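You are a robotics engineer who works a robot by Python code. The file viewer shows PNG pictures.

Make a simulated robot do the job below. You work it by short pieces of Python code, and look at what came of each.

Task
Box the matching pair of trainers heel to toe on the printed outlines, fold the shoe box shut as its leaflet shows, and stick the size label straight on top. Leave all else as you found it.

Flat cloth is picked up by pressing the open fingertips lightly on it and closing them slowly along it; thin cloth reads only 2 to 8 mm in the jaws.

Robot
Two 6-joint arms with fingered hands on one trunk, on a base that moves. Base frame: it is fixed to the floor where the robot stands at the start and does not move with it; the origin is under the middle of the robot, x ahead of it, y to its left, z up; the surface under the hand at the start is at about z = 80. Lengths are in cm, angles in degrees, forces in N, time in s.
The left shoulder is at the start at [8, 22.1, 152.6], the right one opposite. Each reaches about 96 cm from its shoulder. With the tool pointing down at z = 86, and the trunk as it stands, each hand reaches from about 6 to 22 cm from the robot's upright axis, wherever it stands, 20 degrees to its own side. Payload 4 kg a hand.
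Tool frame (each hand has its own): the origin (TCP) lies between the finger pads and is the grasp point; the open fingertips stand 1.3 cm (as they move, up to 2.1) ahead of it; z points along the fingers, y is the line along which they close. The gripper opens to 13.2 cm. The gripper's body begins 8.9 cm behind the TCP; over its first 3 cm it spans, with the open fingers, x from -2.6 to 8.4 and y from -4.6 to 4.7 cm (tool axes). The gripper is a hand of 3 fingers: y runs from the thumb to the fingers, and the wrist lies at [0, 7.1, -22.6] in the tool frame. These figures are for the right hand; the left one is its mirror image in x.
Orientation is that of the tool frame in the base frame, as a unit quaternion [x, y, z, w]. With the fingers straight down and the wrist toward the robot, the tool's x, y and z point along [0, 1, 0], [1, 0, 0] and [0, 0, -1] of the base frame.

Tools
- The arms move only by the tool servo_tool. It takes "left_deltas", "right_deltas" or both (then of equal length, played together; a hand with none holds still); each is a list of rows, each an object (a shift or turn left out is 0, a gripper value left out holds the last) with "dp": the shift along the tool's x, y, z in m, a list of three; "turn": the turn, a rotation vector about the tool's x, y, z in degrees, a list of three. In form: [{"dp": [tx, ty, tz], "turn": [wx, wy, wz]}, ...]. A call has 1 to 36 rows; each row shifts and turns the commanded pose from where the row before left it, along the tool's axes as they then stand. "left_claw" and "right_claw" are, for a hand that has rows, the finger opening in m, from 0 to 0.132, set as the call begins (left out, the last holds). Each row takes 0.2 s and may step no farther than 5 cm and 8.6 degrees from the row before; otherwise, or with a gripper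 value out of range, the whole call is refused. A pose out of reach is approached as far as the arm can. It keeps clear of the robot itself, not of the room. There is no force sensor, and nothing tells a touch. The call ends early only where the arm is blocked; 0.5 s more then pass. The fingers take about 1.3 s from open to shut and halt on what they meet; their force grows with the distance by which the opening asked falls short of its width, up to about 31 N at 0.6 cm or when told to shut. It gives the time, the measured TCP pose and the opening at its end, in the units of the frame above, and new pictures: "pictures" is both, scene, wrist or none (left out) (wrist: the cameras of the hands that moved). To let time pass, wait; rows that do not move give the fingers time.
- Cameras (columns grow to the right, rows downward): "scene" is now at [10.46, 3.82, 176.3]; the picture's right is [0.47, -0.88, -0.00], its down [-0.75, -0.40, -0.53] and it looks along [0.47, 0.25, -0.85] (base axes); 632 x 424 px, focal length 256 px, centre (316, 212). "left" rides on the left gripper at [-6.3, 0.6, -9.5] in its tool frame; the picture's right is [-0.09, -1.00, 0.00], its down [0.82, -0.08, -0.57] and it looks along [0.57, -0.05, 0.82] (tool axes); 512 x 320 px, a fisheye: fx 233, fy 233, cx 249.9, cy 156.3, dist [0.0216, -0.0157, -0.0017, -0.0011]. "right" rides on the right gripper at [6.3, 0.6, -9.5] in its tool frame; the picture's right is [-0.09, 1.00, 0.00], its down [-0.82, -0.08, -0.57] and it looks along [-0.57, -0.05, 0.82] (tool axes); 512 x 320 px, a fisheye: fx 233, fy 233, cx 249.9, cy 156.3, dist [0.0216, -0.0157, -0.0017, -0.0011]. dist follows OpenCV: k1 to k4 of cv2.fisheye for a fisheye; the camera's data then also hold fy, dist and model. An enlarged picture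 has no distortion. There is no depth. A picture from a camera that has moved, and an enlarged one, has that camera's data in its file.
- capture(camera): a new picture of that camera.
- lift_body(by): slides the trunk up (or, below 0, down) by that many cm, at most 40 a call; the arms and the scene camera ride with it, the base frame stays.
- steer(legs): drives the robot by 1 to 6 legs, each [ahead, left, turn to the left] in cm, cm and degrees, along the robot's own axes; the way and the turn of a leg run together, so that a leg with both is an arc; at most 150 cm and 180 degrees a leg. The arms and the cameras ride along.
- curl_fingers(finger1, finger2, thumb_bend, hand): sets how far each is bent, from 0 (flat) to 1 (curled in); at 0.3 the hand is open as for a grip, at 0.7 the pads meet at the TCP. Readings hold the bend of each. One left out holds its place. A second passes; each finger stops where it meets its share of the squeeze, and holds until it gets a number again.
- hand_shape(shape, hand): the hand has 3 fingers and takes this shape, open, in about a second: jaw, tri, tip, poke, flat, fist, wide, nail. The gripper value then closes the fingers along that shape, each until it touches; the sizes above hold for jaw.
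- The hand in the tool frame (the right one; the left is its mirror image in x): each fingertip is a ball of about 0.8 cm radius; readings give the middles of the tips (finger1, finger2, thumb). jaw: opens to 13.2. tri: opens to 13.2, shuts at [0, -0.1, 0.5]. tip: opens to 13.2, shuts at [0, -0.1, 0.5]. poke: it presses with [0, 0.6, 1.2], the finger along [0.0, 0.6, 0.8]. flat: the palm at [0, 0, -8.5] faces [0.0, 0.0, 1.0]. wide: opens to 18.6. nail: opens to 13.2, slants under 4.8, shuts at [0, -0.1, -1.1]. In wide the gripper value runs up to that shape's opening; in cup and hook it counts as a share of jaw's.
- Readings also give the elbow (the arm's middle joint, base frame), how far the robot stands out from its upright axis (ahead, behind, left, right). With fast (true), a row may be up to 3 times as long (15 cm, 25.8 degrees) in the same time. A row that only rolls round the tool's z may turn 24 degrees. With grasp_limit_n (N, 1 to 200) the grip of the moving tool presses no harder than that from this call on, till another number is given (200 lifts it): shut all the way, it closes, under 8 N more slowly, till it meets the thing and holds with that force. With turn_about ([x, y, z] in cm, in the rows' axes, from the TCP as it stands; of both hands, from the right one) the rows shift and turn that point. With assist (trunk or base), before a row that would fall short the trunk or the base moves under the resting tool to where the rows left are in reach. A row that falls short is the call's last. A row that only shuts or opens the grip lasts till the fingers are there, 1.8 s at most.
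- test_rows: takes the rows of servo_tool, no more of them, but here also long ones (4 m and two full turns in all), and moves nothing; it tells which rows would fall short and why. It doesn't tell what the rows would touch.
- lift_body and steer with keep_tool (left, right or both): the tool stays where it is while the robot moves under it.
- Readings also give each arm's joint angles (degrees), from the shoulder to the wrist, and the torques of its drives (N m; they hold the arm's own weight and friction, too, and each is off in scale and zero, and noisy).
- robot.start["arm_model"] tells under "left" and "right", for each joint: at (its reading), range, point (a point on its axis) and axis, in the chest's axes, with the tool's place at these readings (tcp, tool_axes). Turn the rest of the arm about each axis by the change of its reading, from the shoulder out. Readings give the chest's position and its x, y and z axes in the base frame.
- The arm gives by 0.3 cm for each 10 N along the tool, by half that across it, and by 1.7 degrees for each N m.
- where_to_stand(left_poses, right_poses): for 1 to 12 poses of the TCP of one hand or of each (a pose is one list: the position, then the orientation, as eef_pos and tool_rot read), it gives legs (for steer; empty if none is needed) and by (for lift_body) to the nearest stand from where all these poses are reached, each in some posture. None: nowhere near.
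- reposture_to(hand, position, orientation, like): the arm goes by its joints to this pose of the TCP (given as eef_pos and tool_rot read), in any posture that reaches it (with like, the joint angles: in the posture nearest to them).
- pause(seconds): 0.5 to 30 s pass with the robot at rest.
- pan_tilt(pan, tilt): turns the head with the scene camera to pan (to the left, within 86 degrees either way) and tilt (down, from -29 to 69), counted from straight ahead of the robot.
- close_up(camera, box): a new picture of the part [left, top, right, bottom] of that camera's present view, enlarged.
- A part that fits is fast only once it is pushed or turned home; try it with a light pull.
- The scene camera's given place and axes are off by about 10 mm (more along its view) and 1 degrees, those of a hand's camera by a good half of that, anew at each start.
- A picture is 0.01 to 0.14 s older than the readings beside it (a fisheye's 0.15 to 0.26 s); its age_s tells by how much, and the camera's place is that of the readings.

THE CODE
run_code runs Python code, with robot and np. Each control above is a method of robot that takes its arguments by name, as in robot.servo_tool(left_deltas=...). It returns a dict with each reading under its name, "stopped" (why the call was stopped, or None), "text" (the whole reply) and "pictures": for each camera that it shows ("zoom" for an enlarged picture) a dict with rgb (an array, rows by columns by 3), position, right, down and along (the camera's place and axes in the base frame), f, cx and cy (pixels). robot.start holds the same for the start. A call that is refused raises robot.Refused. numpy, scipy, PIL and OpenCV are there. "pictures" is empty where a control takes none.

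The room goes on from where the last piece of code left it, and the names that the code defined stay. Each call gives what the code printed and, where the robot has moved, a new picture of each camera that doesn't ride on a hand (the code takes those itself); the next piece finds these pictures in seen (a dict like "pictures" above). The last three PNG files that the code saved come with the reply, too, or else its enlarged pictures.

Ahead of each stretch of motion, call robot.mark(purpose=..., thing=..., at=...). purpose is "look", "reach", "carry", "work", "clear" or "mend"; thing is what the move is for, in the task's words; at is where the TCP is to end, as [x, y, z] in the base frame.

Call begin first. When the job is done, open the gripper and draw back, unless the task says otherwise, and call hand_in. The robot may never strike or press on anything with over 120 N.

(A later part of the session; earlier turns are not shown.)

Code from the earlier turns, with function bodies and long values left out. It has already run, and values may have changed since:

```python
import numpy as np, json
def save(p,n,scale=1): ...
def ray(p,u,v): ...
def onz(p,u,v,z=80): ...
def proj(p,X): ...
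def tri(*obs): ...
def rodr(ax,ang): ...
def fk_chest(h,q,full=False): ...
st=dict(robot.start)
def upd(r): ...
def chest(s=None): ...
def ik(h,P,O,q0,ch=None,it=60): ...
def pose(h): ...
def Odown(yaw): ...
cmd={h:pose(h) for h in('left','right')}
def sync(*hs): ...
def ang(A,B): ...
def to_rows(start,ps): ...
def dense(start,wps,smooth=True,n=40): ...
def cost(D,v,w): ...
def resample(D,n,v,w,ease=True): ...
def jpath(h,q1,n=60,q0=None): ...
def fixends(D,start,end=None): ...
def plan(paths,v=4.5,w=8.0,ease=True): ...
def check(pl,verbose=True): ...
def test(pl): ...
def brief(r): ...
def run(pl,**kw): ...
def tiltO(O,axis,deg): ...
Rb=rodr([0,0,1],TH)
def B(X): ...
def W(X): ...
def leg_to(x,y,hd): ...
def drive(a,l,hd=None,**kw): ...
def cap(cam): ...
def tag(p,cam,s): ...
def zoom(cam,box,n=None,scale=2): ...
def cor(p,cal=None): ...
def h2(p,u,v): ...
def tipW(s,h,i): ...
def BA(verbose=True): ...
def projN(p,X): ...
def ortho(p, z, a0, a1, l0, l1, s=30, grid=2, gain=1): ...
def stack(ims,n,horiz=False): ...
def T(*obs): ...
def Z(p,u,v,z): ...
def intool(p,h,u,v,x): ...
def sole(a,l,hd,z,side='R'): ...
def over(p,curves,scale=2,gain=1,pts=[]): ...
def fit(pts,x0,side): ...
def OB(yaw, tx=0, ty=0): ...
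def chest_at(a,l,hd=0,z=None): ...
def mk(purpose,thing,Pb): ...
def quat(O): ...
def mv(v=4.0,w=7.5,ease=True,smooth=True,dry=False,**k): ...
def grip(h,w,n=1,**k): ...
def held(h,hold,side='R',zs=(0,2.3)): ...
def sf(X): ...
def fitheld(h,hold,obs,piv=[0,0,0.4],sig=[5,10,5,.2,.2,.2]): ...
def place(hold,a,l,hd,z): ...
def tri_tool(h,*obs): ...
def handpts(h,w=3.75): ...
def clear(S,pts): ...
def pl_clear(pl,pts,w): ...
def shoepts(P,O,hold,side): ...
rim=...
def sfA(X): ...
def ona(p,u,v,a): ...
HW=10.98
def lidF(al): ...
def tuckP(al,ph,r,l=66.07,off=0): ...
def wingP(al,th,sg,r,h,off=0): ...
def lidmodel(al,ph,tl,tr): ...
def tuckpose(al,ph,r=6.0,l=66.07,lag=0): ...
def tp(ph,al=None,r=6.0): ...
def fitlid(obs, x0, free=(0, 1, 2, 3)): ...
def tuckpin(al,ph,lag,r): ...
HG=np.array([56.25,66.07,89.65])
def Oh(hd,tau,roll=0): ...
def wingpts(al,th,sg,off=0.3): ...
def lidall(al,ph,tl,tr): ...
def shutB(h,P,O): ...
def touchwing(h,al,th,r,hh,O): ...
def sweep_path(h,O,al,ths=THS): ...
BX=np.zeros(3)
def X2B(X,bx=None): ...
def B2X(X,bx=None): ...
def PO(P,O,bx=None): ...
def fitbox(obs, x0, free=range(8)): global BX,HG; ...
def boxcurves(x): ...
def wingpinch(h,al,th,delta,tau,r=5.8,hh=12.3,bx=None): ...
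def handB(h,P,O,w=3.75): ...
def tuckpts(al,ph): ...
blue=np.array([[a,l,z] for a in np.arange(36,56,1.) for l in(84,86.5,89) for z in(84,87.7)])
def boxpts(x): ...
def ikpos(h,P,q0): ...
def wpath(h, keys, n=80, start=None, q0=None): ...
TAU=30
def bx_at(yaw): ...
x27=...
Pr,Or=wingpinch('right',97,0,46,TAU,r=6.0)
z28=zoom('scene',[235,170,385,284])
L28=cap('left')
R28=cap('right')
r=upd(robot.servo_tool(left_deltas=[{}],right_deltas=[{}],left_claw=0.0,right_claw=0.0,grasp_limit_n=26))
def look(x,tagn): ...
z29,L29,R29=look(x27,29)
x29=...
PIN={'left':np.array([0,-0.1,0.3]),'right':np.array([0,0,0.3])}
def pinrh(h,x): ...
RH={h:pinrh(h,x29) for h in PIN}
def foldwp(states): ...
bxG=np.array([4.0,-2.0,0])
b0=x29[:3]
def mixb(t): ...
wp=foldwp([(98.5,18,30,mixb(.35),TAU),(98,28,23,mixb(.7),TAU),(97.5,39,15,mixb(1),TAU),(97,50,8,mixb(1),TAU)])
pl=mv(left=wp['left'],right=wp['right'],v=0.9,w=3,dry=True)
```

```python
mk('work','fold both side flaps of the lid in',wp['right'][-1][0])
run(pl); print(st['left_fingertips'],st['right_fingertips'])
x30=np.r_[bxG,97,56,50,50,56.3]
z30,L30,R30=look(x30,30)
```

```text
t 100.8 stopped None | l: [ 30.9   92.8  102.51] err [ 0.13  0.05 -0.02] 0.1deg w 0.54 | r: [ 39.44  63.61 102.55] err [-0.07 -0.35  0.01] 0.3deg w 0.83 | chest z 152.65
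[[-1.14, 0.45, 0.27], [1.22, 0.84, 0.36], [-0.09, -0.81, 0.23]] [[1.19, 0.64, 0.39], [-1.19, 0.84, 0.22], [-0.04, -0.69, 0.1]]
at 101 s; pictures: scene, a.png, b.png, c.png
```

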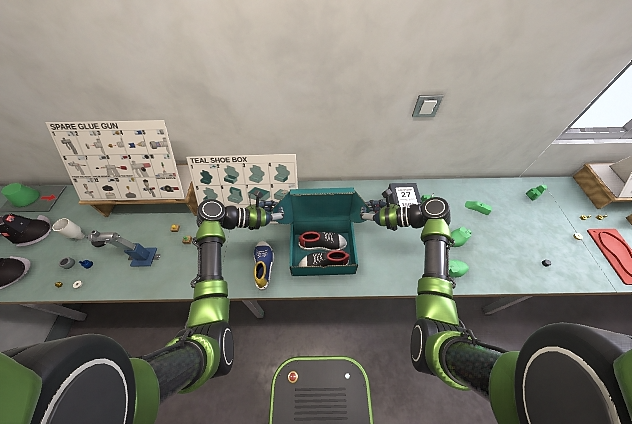

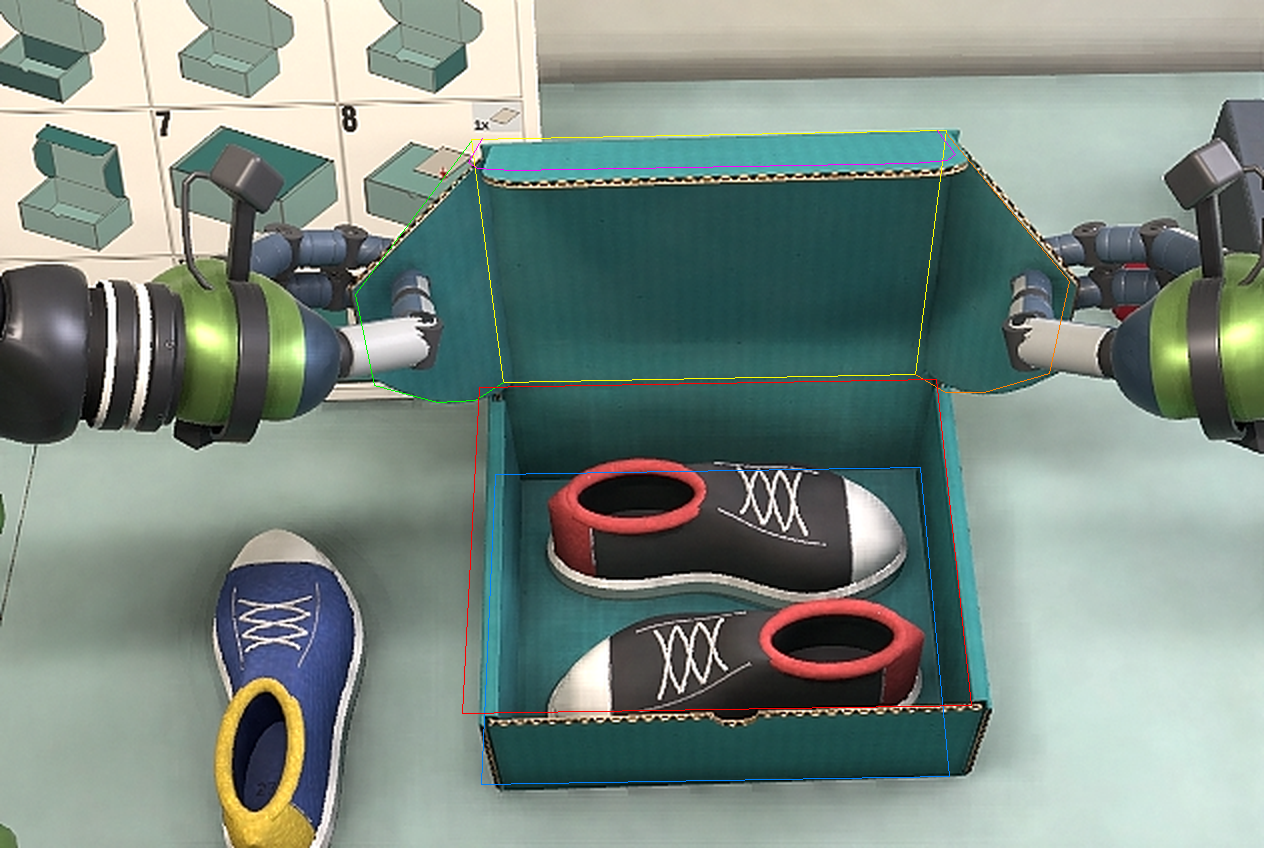

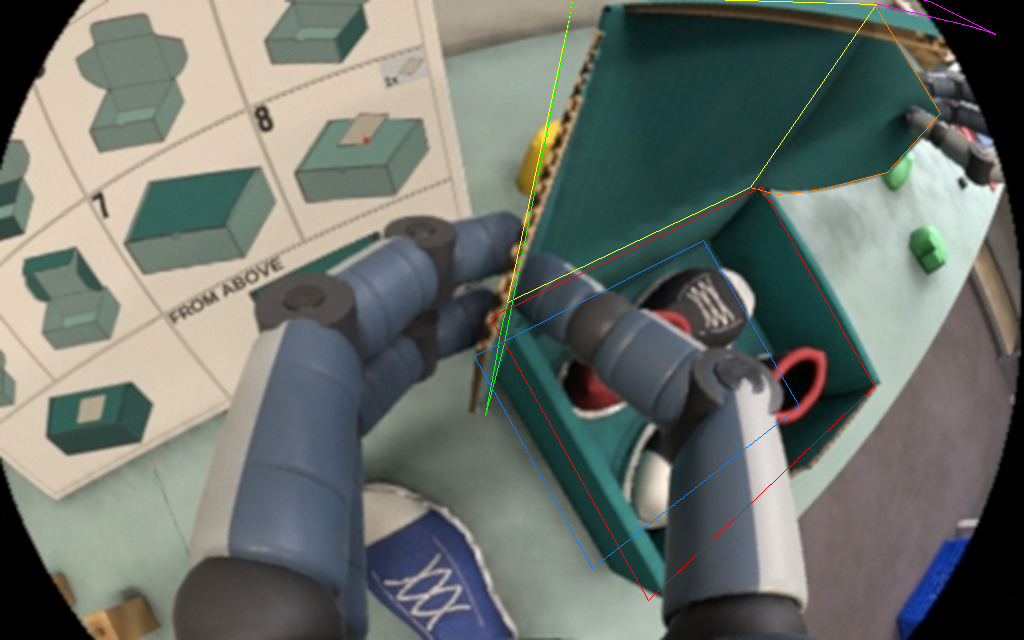

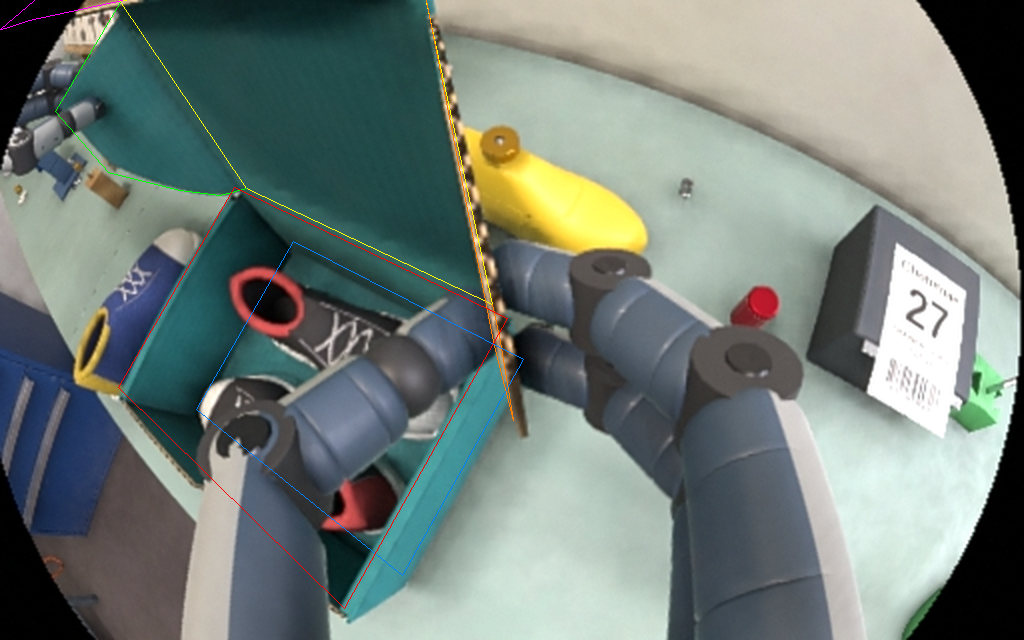

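```python
x30=fitbox([('FRt',h2(z30,993,703)),('FRb',h2(z30,970,775)),('BRt',h2(z30,952,387)),('BLt',h2(z30,488,397)),('FLt',h2(z30,479,716)),('FLb',h2(z30,498,790)),('nL',h2(z30,482,152)),('nR',h2(z30,957,137)),('wLt',h2(z30,357,291)),('wRt',h2(z30,1076,284)),('wLb',h2(L30,473,411)),('wRb',h2(R30,526,436)),('wRt',h2(L30,941,113)),('wLt',h2(R30,56,108)),('tL',h2(z30,484,179)),('tR',h2(z30,966,166))],x30)
RH={h:pinrh(h,x30) for h in PIN}; print(RH)
bxG=np.array([x30[0],x30[1]+0.1,0.0])
wp=foldwp([(96.5,62,0,bxG,TAU),(96,74,-7,bxG,TAU),(95.5,86,-14,bxG,TAU),(95,98,-20,bxG,TAU)])
for h in wp: print(h,B(cmd[h][0]),np.array([p for p,o in wp[h]]))
mk('work','fold both side flaps of the lid in',wp['right'][-1][0])
mv(left=wp['left'],right=wp['right'],v=0.9,w=3.5); print(st['left_fingertips'],st['right_fingertips'])
x31=np.r_[bxG,95,56,98,98,56.3]
z31,L31,R31=look(x31,31)
```

```text
da,dl,yaw [ 3.8  -2.68  0.85] lid,tuck,wl,wr [96.7 57.3 42.9 52. ] hinge 56.3 res [0.14 0.12 0.29 0.11 0.19 0.03 0.2  0.17 0.27 0.22 0.13 0.15 0.22 0.2  0.32 0.17]
{'left': (np.float64(5.554554884266797), np.float64(12.366425735913893), np.float64(39.29315957021523)), 'right': (np.float64(5.9895808619375), np.float64(12.26755116220312), np.float64(50.958130152985284))}
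left [ 57.53  79.   102.53] [[ 56.54  77.42 102.65]
 [ 55.94  76.34 102.67]
 [ 55.58  75.18 102.66]
 [ 55.46  74.   102.62]]
right [ 57.09  48.91 102.54] [[ 56.1   49.44 102.6 ]
 [ 55.48  50.61 102.62]
 [ 55.11  51.86 102.61]
 [ 55.    53.14 102.56]]
t 102.9 stopped None | l: [ 30.56  87.45 102.59] err [ 0.24  0.09 -0.03] 0.8deg w 0.54 | r: [ 36.17  67.07 102.71] err [-0.06 -0.29  0.15] 1.1deg w 0.83 | chest z 152.65
[[-1.16, 0.63, 0.39], [1.2, 0.36, 0.19], [-0.04, -0.88, 0.37]] [[1.18, 0.81, 0.37], [-1.22, 0.63, 0.17], [0.0, -0.84, 0.24]]
at 103 s; pictures: scene, a.png, b.png, c.png
```

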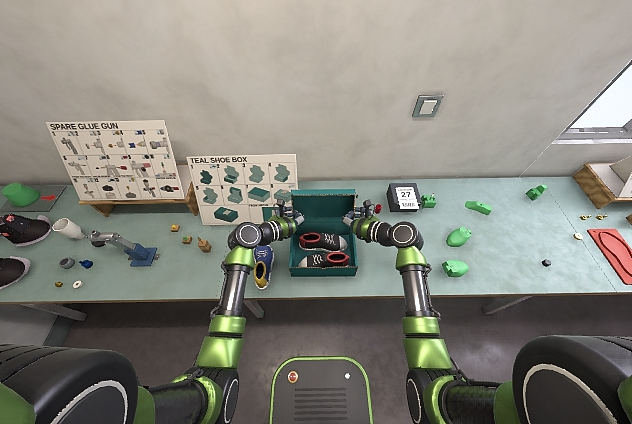

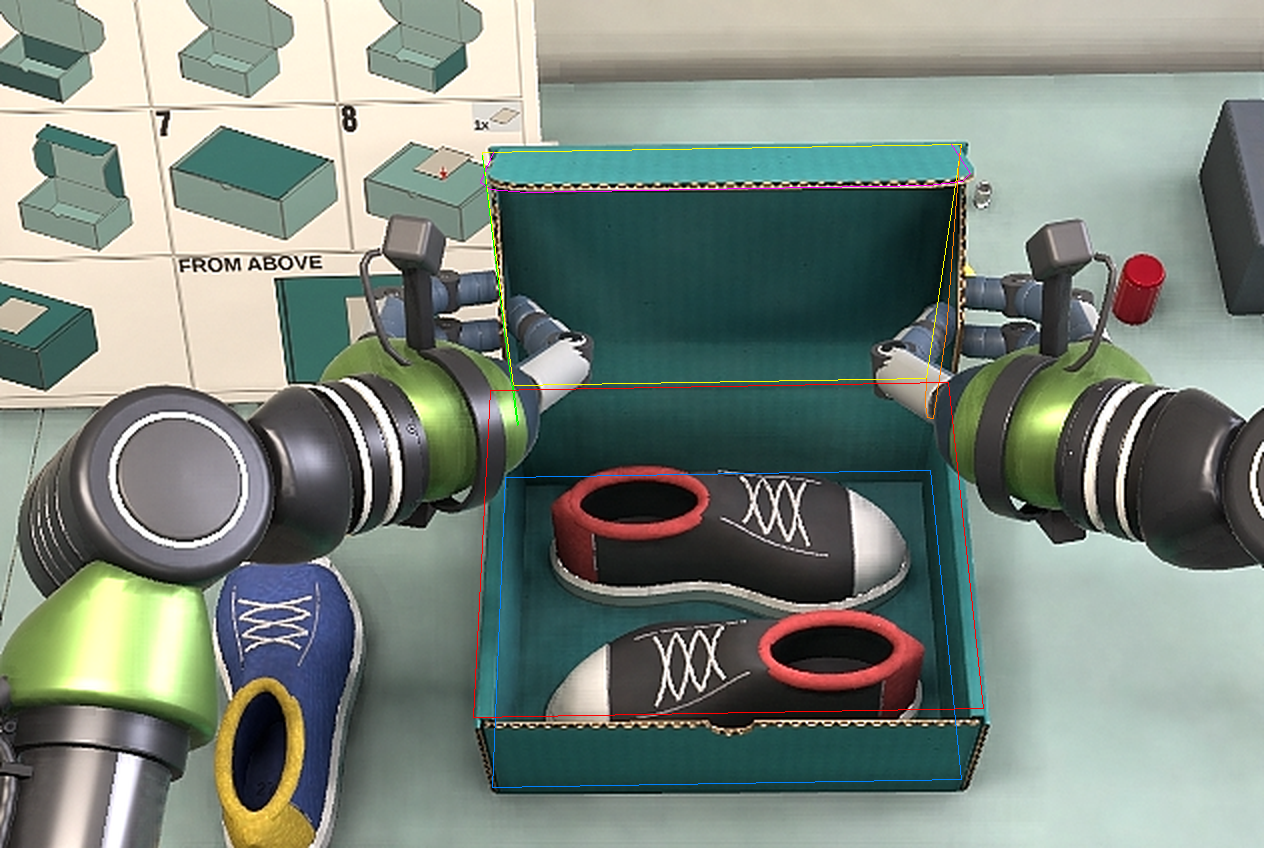

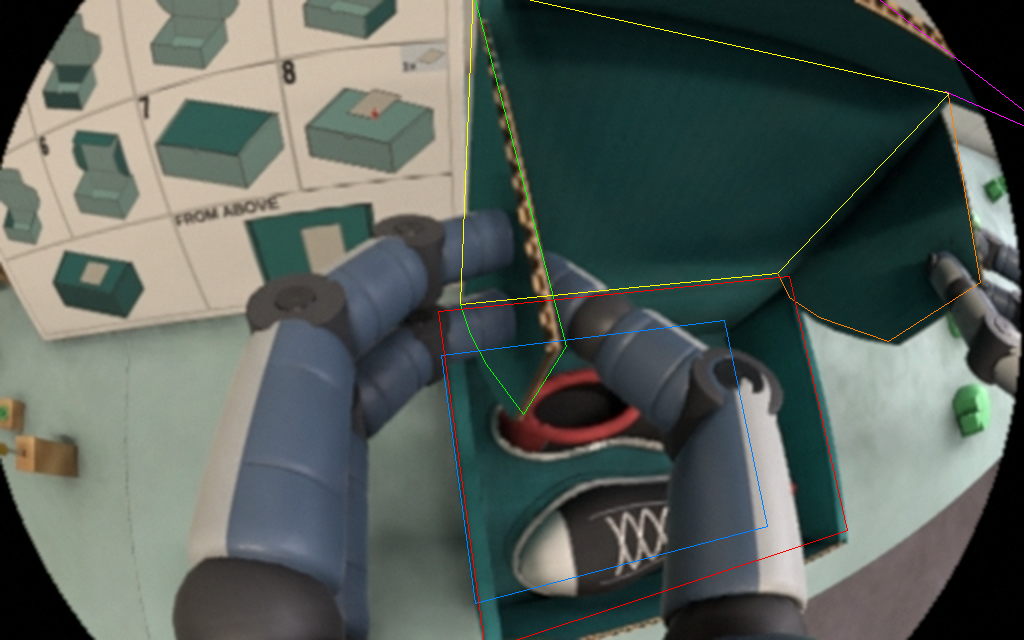

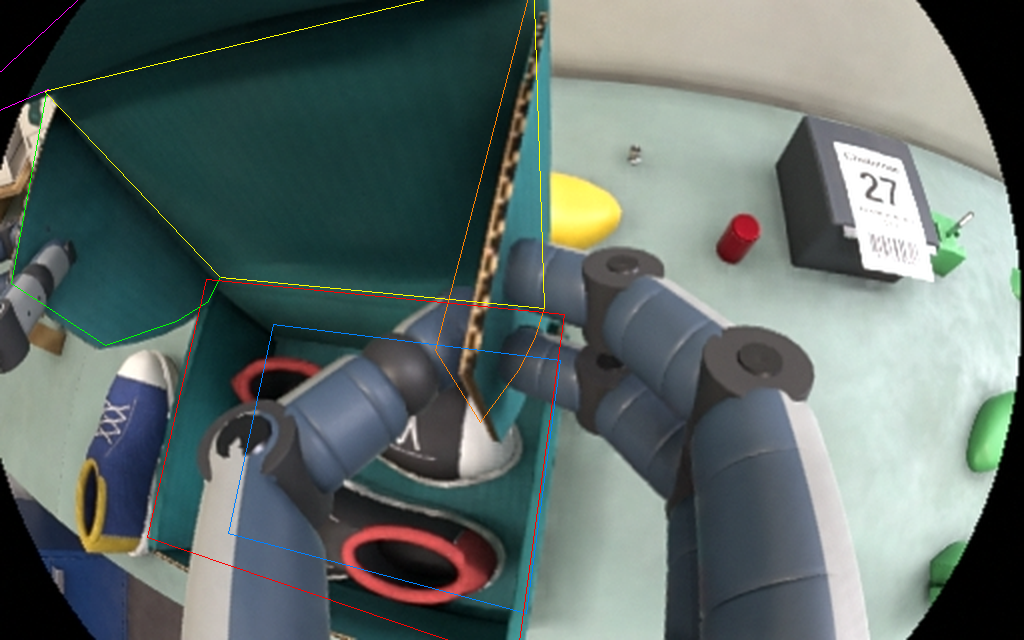

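```python
x31=fitbox([('FRt',h2(z31,991,720)),('FRb',h2(z31,969,790)),('FLt',h2(z31,475,719)),('FLb',h2(z31,493,792)),('nL',h2(z31,489,153)),('nR',h2(z31,966,150)),('wLt',h2(L31,553,348)),('wLb',h2(L31,524,415)),('wRt',h2(R31,467,373)),('wRb',h2(R31,496,438)),('wRt',h2(L31,981,284)),('wLt',h2(R31,13,290)),('wRb',h2(L31,893,345)),('wLb',h2(R31,104,348)),('tL',h2(z31,489,182)),('tR',h2(z31,972,178)),('BRt',h2(R31,569,326))],x31)
print({h:pinrh(h,x31) for h in PIN})
for n,o in dict(wLt=[h2(L31,553,348),h2(R31,13,290)],wLb=[h2(L31,524,415),h2(R31,104,348)],wRt=[h2(R31,467,373),h2(L31,981,284)],wRb=[h2(R31,496,438),h2(L31,893,345)]).items():
    X,e=T(*o); print(n,B2X(X),e)
za=zoom('left',[205,130,305,230]); over(za,boxcurves(x31),gain=1.7).save('a.png')
zc=zoom('right',[205,130,305,230]); over(zc,boxcurves(x31),gain=1.3).save('b.png')
```

```text
da,dl,yaw [ 3.43 -2.74 -0.54] lid,tuck,wl,wr [94.4 53.6 97.  96.4] hinge 56.65 res [0.18 0.18 0.13 0.06 0.06 0.09 0.21 0.15 0.11 0.17 0.31 0.17 0.07 0.12 0.25 0.13 0.06]
{'left': (np.float64(5.227165299506687), np.float64(12.4059775489418), np.float64(94.41833306314112)), 'right': (np.float64(5.892987941056592), np.float64(12.474223710064722), np.float64(96.14372998995655))}
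wLt [ 49.72  76.33 104.31] [0.13, 0.13]
wLb [49.12 76.09 97.98] [0.08, 0.08]
wRt [ 49.82  55.79 104.28] [0.14, 0.14]
wRb [49.07 55.85 97.76] [0.08, 0.08]
at 103 s; pictures: a.png, b.png
```

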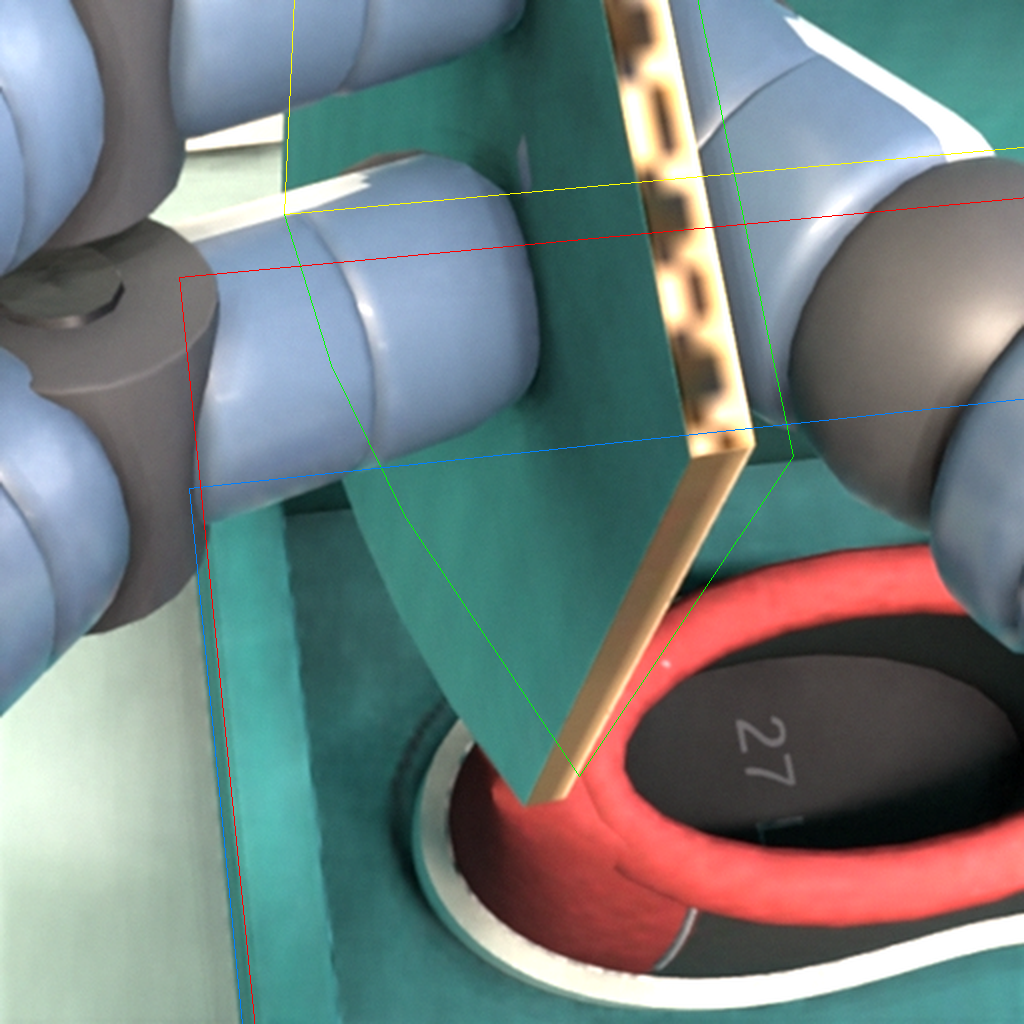

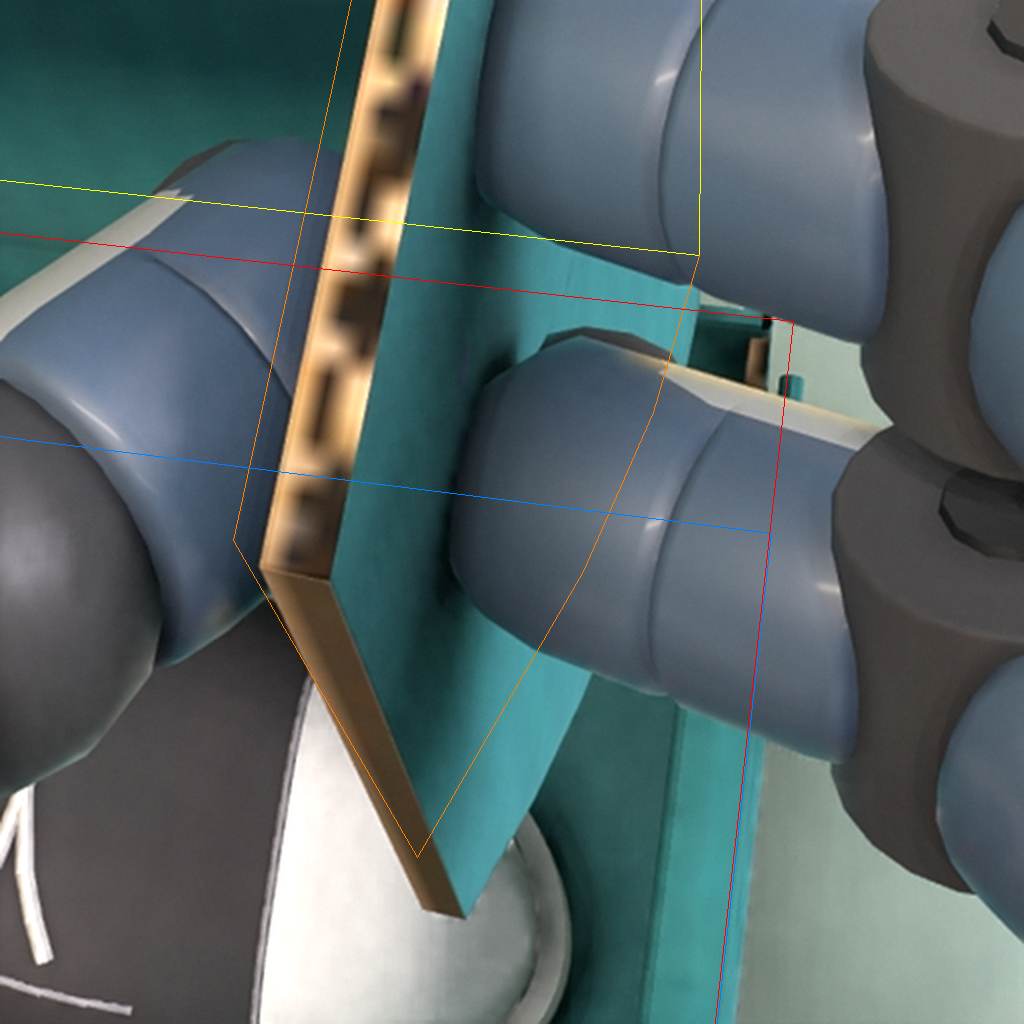

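```python
base31={h:(B(cmd[h][0]),Rb.T@cmd[h][1]) for h in PIN}; H31=X2B([x31[7],66.07,89.7]); AX=rodr([0,0,1],x31[2])@[0,1,0]
def dragpose(h,al):
    Rr=rodr(AX,-(x31[3]-al)); sh=np.interp(x31[3]-al,[0,25],[0,-0.7]); P,O=base31[h]
    return H31+Rr@(P-H31)+[sh,0,0],Rb@Rr@O
bench=np.array([[a,l,80.2] for a in np.arange(33,45,1.) for l in np.arange(30,100,1.)])
for al in(68,55,48,43,40):
    for h in PIN:
        P,O=dragpose(h,al); S=handB(h,P,O,0.3); q,e=ik(h,W(P),O,[0,-10,0,70,110,-60,-40])
        print(al,h,P,'rim',clear(S,X2B(rim)),'blue',clear(S,blue),'bench',clear(S,bench)[0],q.round(),round(e,1))
mk('work','draw the lid down with its side flaps inside the walls',dragpose('right',66)[0])
mv(**{h:[dragpose(h,al) for al in(87,80,73,66)] for h in PIN},v=1.2,w=4)
x32=np.r_[x31[:3],66,56,97,97,55.95]; HG[0]=55.95
z32,L32,R32=look(x32,32)
```

```text
68 left [49.5  74.05 99.17] rim (6.97, 37) blue (10.38, 37) bench 15.42 [ -5. -15.   0.  90.  91. -46.  -9.] 0.0
68 right [49.1  53.19 99.  ] rim (6.9, 37) blue (28.29, 24) bench 15.27 [  2. -15.   0.  91.  89. -52.  -9.] 0.0
55 left [47.63 74.06 96.68] rim (4.05, 37) blue (5.89, 35) bench 10.2 [ -5. -13.   0.  75. 114. -51. -43.] 0.0
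55 right [47.27 53.21 96.47] rim (4.07, 37) blue (26.98, 24) bench 10.02 [  2. -13.   0.  75. 109. -56. -41.] 0.0
48 left [46.87 74.07 95.19] rim (2.9, 25) blue (4.14, 35) bench 6.94 [ -5.  -9.   0.  63. 123. -58. -60.] 0.0
48 right [46.53 53.21 94.96] rim (2.69, 25) blue (26.45, 24) bench 7.08 [  2.  -9.   0.  63. 117. -62. -57.] 0.0
43 left [46.44 74.08 94.07] rim (1.43, 25) blue (3.22, 34) bench 4.56 [ -5.  -4.   0.  51. 128. -64. -71.] 0.0
43 right [46.12 53.22 93.82] rim (1.18, 24) blue (26.16, 24) bench 4.74 [  2.  -5.   0.  52. 122. -68. -69.] 0.0
40 left [46.23 74.08 93.38] rim (0.54, 24) blue (2.91, 34) bench 3.18 [ -5.  -1.   0.  43. 131. -69. -78.] 0.0
40 right [45.93 53.22 93.13] rim (0.23, 24) blue (26.03, 24) bench 3.4 [  2.  -1.   0.  43. 125. -72. -76.] 0.0
t 105.3 stopped None | l: [24.34 85.69 99.12] err [0.02 0.19 0.3 ] 0.7deg w 0.57 | r: [30.24 65.07 98.8 ] err [-0.04 -0.44  0.16] 1.1deg w 0.74 | chest z 152.57
at 105 s; pictures: scene, a.png, b.png, c.png
```

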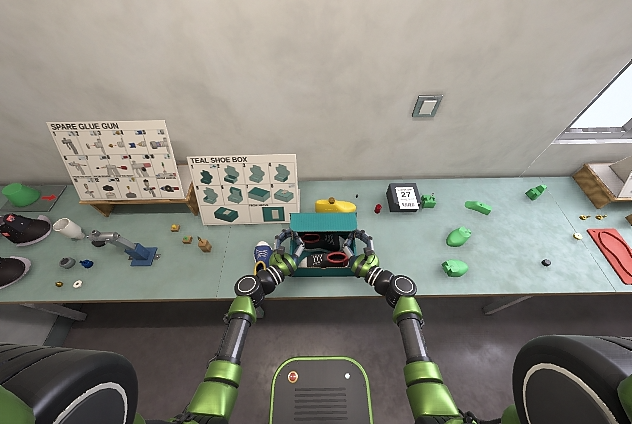

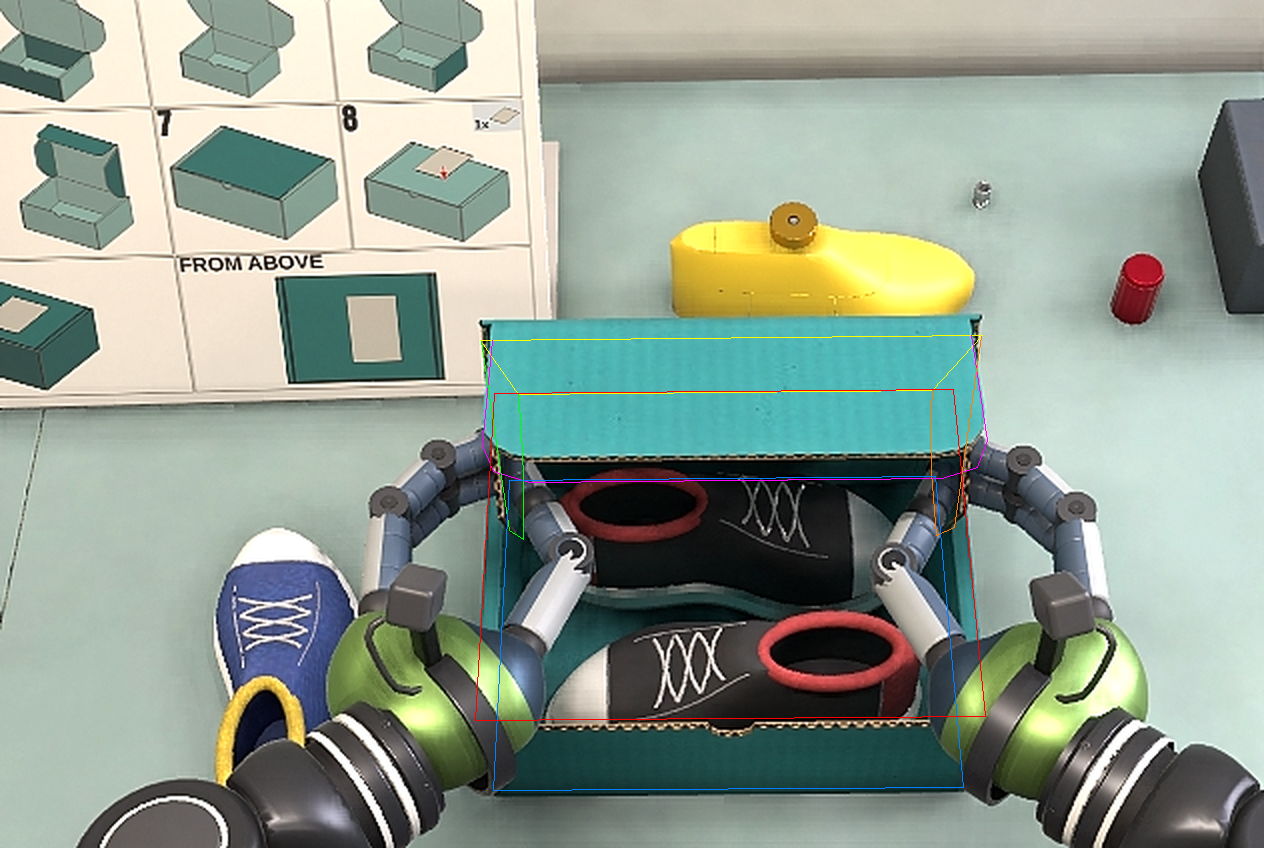

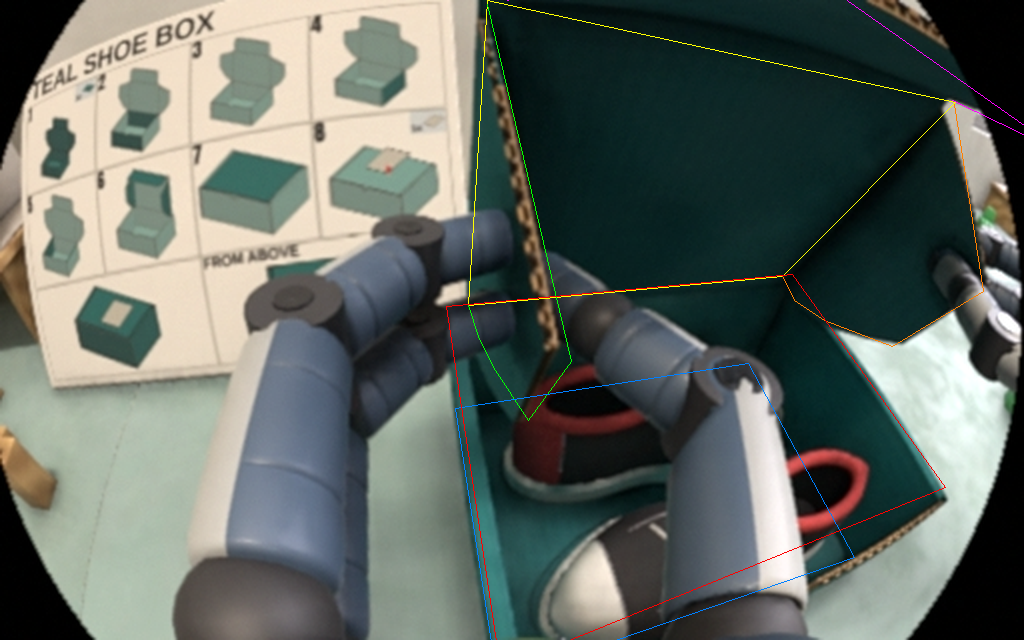

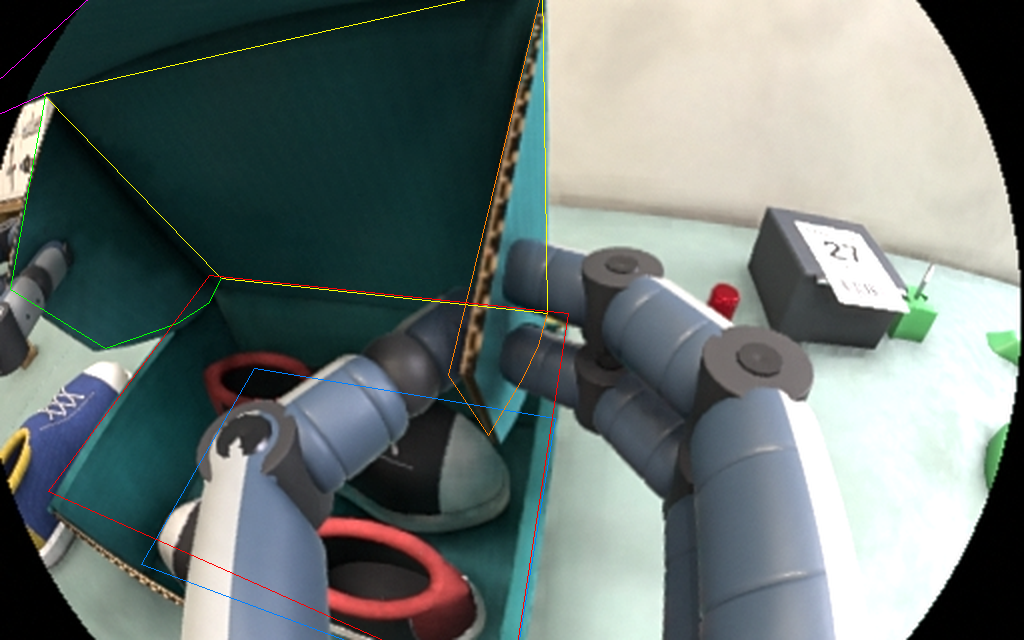

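```python
mk('work','draw the lid down with its side flaps inside the walls',dragpose('right',42)[0])
mv(**{h:[dragpose(h,al) for al in(60,54,48,42)] for h in PIN},v=1.2,w=4)
x33=np.r_[x31[:3],43,56,97,97,55.95]
z33,L33,R33=look(x33,33); print(st['left_fingertips'],st['right_fingertips'])
```

```text
t 107.2 stopped None | l: [21.63 84.68 94.04] err [0.   0.01 0.2 ] 0.5deg w 0.52 | r: [27.72 64.43 93.64] err [ 0.04 -0.28  0.05] 0.8deg w 0.75 | chest z 152.64
[[-1.22, 0.74, 0.28], [1.15, 0.46, 0.26], [-0.05, -0.89, 0.19]] [[1.18, 0.81, 0.37], [-1.13, 0.77, 0.33], [0.0, -0.84, 0.24]]
at 107 s; pictures: scene, a.png, b.png, c.png
```

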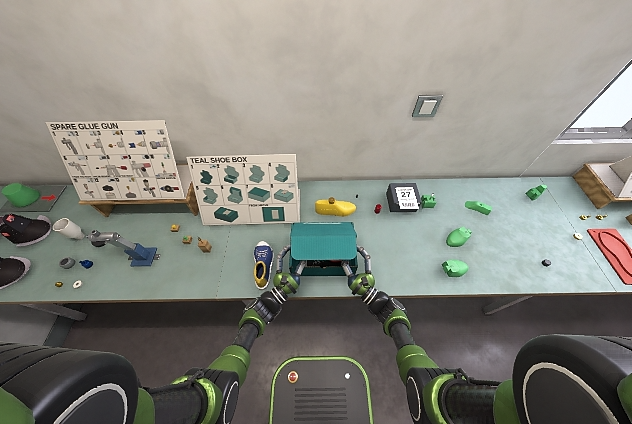

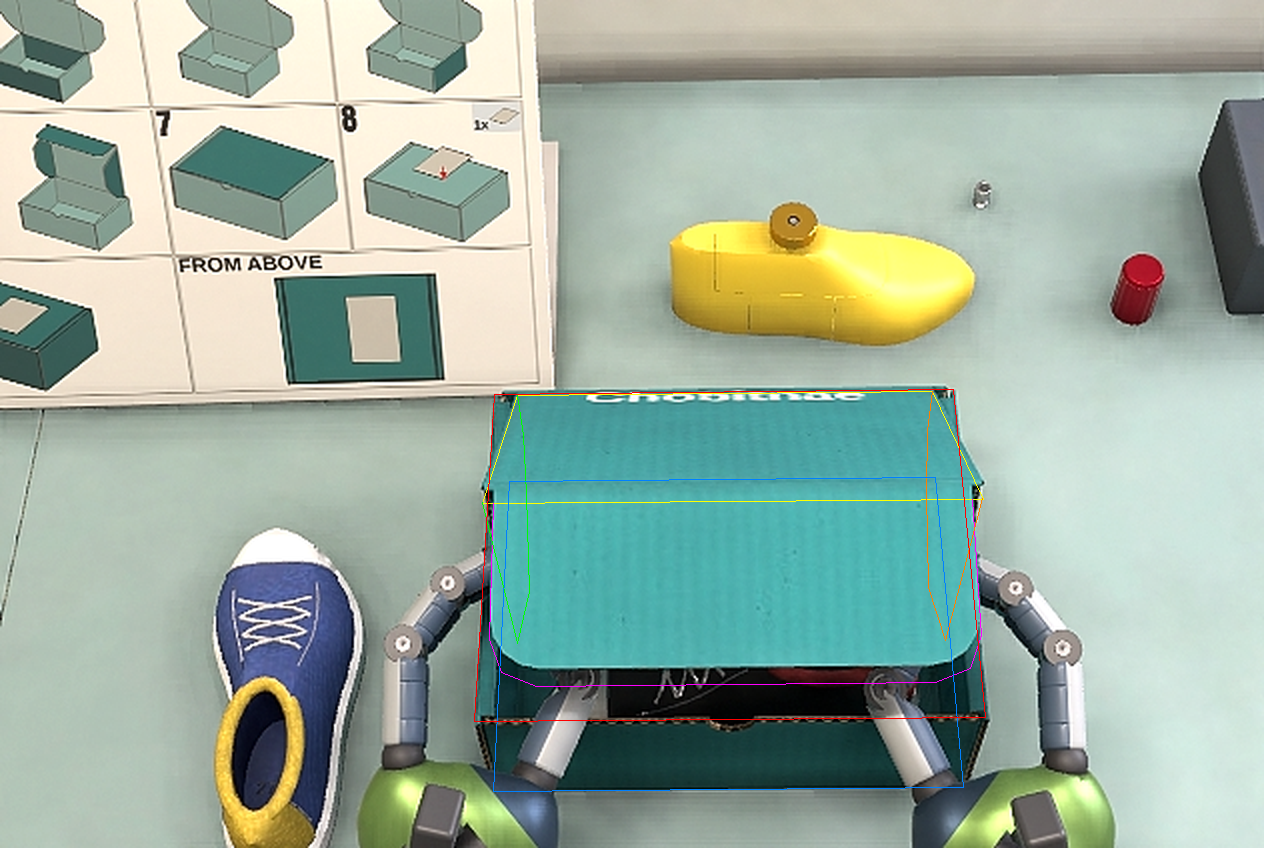

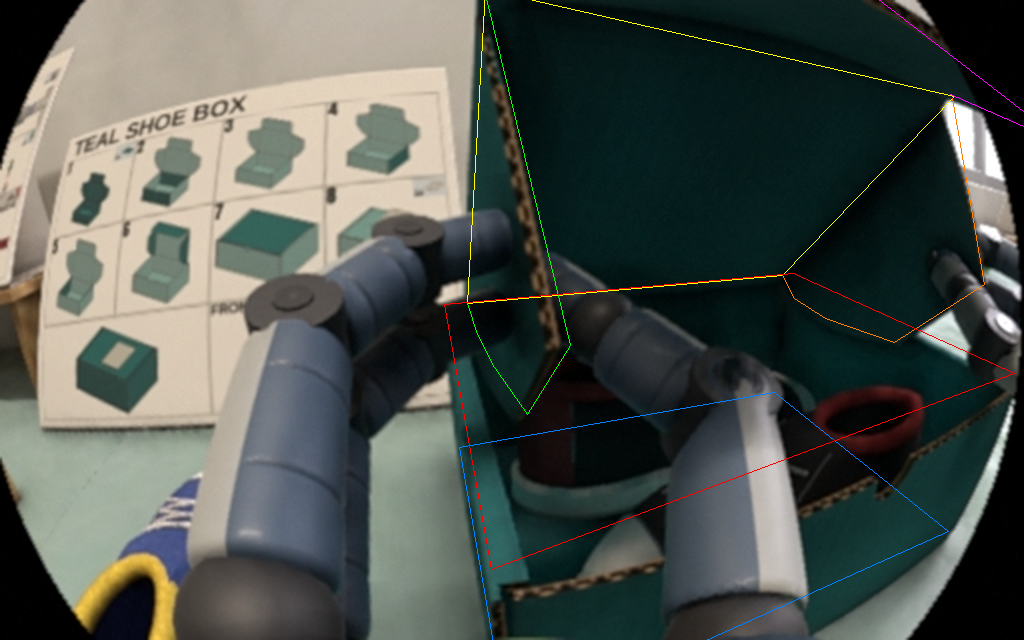

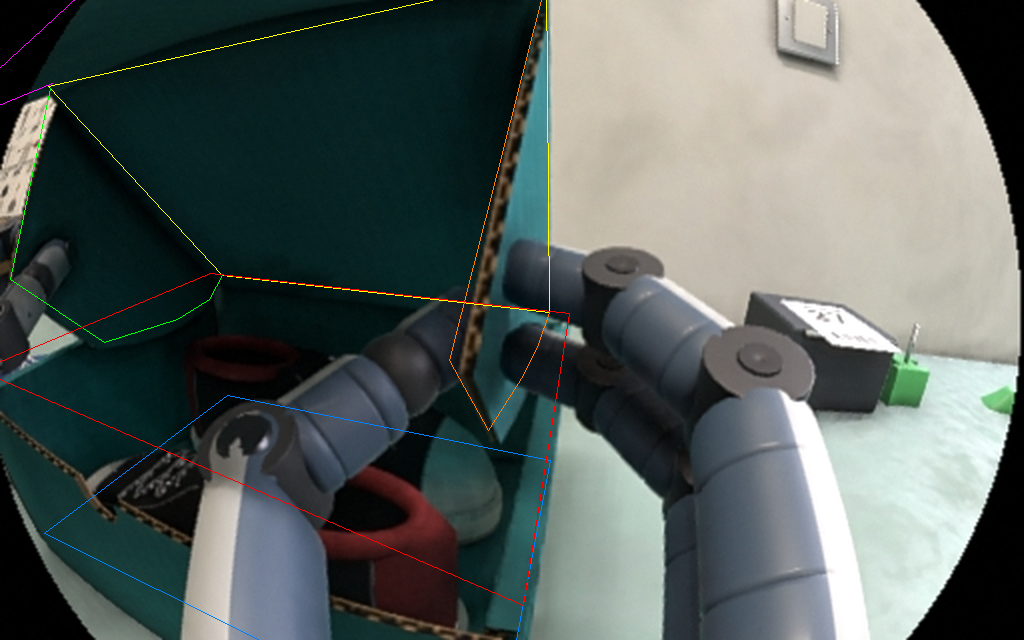

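```python
x33=fitbox([('FRt',h2(z33,991,716)),('FLt',h2(z33,475,716)),('BLt',h2(z33,494,396)),('BRt',h2(z33,955,390)),('nL',h2(z33,484,494)),('nR',h2(z33,982,490)),('wLt',h2(L33,553,346)),('wLb',h2(L33,524,413)),('wRt',h2(R33,467,373)),('wRb',h2(R33,496,440)),('wRt',h2(L33,984,284)),('wLt',h2(R33,13,286)),('nR',h2(L33,947,102)),('nL',h2(R33,53,97)),('tL',h2(z33,501,657)),('tR',h2(z33,969,653)),('FLt',h2(L33,494,590))],x33)
def lidtouch(h,al,hh,O,l=67.0,extra=0.0):
    e,n=lidF(al); S=shutB(h,[0,0,0],rodr([0,0,1],-BX[2])@O)[:27]; s=np.max(S[:,:3]@n+S[:,3])
    X=HG+hh*e-n*(s+0.3+extra); X[1]=l; return X2B(X)
OLp=OB(90,-25); print(Rb.T@OLp)
Pp=lidtouch('left',x33[3],10.5,OLp,l=68,extra=0.2); qp,e=ik('left',W(Pp),OLp,[0,0,0,90,55,-80,80]); print(Pp,qp,e)
print(ik('left',W(lidtouch('left',0,10.5,OLp,l=68)),OLp,qp))
P0=B(cmd['left'][0]); q0=np.array(st['left_joint angles']); print(P0,q0)
st0=(W(P0+[0,0.7,0]),cmd['left'][1])
DL=wpath('left',[(0.16,P0+[-5.5,1.2,1.6],q0[4:]+[-3,2,5]),(0.34,P0+[-6,9.5,4],None),(0.6,[46,82,104.5],None),(0.85,Pp+[1,3,4.5],qp[4:]+[3,0,-10]),(1,Pp,qp[4:])],start=st0); DL=fixends(DL,st0,(W(Pp),OLp))
plL=plan({'left':DL},v=3.5,w=8.2)
x33b=x33.copy(); x33b[5:7]=89; BP=boxpts(x33b)
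check(plL); print([clear(handB('left',B(P),O,2.6),BP) for P,O in plL['left']]); print([clear(handB('left',B(P),O,2.6),blue)[0] for P,O in plL['left']])
```

```text
da,dl,yaw [ 3.43 -2.72 -0.51] lid,tuck,wl,wr [42.3 44.6 96.7 95.6] hinge 56.39 res [0.18 0.22 0.03 0.1  0.26 0.22 0.11 0.16 0.16 0.38 0.24 0.26 0.21 0.37 0.12 0.2  0.48]
[[-1.   -0.   -0.  ]
 [-0.    0.91  0.42]
 [ 0.    0.42 -0.91]]
[53.59 65.26 98.39] [-26.2   30.41   0.    65.04  13.55 -88.83 116.7 ] 0.013725046285443425
(array([-28.21,  24.36,   0.  ,  62.3 ,  13.52, -79.81, 116.61]), np.float64(0.014003364438264589))
[46.36 74.08 93.84] [ -5.8  -4.    0.   50.2 130.1 -65.3 -73.1]
left rows 19 ik err 0.02 margin 26.2 max dq 16.3 q end [-26.  30.   0.  65.  14. -89. 117.]
[(1.11, 0), (2.61, 9), (3.86, 18), (5.53, 22), (5.89, 23), (5.23, 23), (4.87, 23), (4.98, 23), (5.39, 23), (5.55, 21), (5.31, 21), (4.05, 19), (2.83, 19), (3.58, 18), (4.39, 9), (4.91, 9), (3.68, 18), (1.51, 18), (0.58, 18)]
[3.91, 5.15, 5.5, 6.27, 7.68, 9.61, 11.18, 12.59, 13.78, 14.64, 15.01, 15.13, 15.43, 16.15, 17.33, 18.89, 19.74, 19.45, 19.25]
at 107 s; pictures: none, as the robot has not moved
```

```python
OLp=OB(90,27); print(Rb.T@OLp)
Pp=lidtouch('left',x33[3],10.5,OLp,l=68,extra=1.0); qp,e=ik('left',W(Pp),OLp,[0,0,0,90,55,-80,80]); print(Pp,qp,e)
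print(ik('left',W(lidtouch('left',0,10.5,OLp,l=68)),OLp,qp))
DL=wpath('left',[(0.16,P0+[-5.5,1.2,1.6],q0[4:]+[-3,2,5]),(0.34,P0+[-6,8.5,4],None),(0.6,[46,80,104.5],None),(0.85,Pp+[0,3.5,4],qp[4:]+[3,0,-10]),(1,Pp,qp[4:])],start=st0); DL=fixends(DL,st0,(W(Pp),OLp))
plL=plan({'left':DL},v=3.5,w=8.2)
check(plL); print([clear(handB('left',B(P),O,2.6),BP) for P,O in plL['left']]); print([clear(handB('left',B(P),O,2.6),blue)[0] for P,O in plL['left']])
SR=handB('right',B(cmd['right'][0]),cmd['right'][1],0.5)
print([clear(handB('left',B(P),O,2.6),SR[:,:3])[0] for P,O in plL['left']])
```

```text
[[-1.   -0.    0.  ]
 [-0.    0.89 -0.45]
 [ 0.   -0.45 -0.89]]
[54.22 65.25 99.08] [ -5.94  21.91   0.    68.66  66.91 -84.83  92.97] 0.003064445788430815
(array([ -6.52,  15.77,   0.  ,  64.22,  68.2 , -80.23,  83.33]), np.float64(0.01689832696579777))
left rows 18 ik err 0.01 margin 30.2 max dq 14.9 q end [ -6.  22.   0.  69.  67. -85.  93.]
[(1.12, 0), (2.6, 9), (3.83, 18), (5.11, 22), (4.76, 23), (3.88, 23), (3.87, 23), (4.76, 21), (4.92, 18), (4.46, 18), (3.66, 18), (3.39, 18), (2.63, 9), (3.05, 9), (3.57, 9), (3.0, 9), (1.52, 9), (0.59, 9)]
[3.9, 5.14, 5.49, 6.27, 7.37, 8.89, 10.76, 12.56, 13.62, 14.04, 14.21, 14.51, 15.09, 16.0, 17.13, 17.8, 17.51, 17.2]
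[12.4, 13.74, 16.64, 19.69, 21.4, 22.32, 23.32, 24.15, 24.58, 24.53, 23.83, 22.57, 21.1, 19.46, 17.74, 15.77, 13.66, 12.62]
at 107 s; pictures: none, as the robot has not moved
```

```python
mk('work','side flaps eased against the walls',B(cmd['right'][0])+[0,-0.7,0])
PR,OR0=B(cmd['right'][0]),cmd['right'][1]
run({'left':[st0],'right':[(W(PR+[0,-0.7,0]),OR0)]},grasp_limit_n=10)
mk('clear','left side flap',B(plL['left'][5][0]))
run({'left':[st0,st0]+plL['left'][:6]},left_claw=0.026)
z34,L34,R34=look(x33b,34)
```

```text
t 108.0 stopped None | l: [21.6  85.24 93.97] err [ 0.19 -0.1   0.13] 0.4deg w 0.52 | r: [27.79 63.76 93.58] err [-0.1  -0.28 -0.01] 0.5deg w 0.74 | chest z 152.63
t 111.0 stopped None | l: [14.34 90.84 99.71] err [ 0.29 -0.04 -0.06] 0.4deg w 2.7 | r: [27.65 63.94 93.54] err [-0.24 -0.1  -0.05] 0.3deg w 0.76 | chest z 152.65
at 111 s; pictures: scene, a.png, b.png, c.png
```

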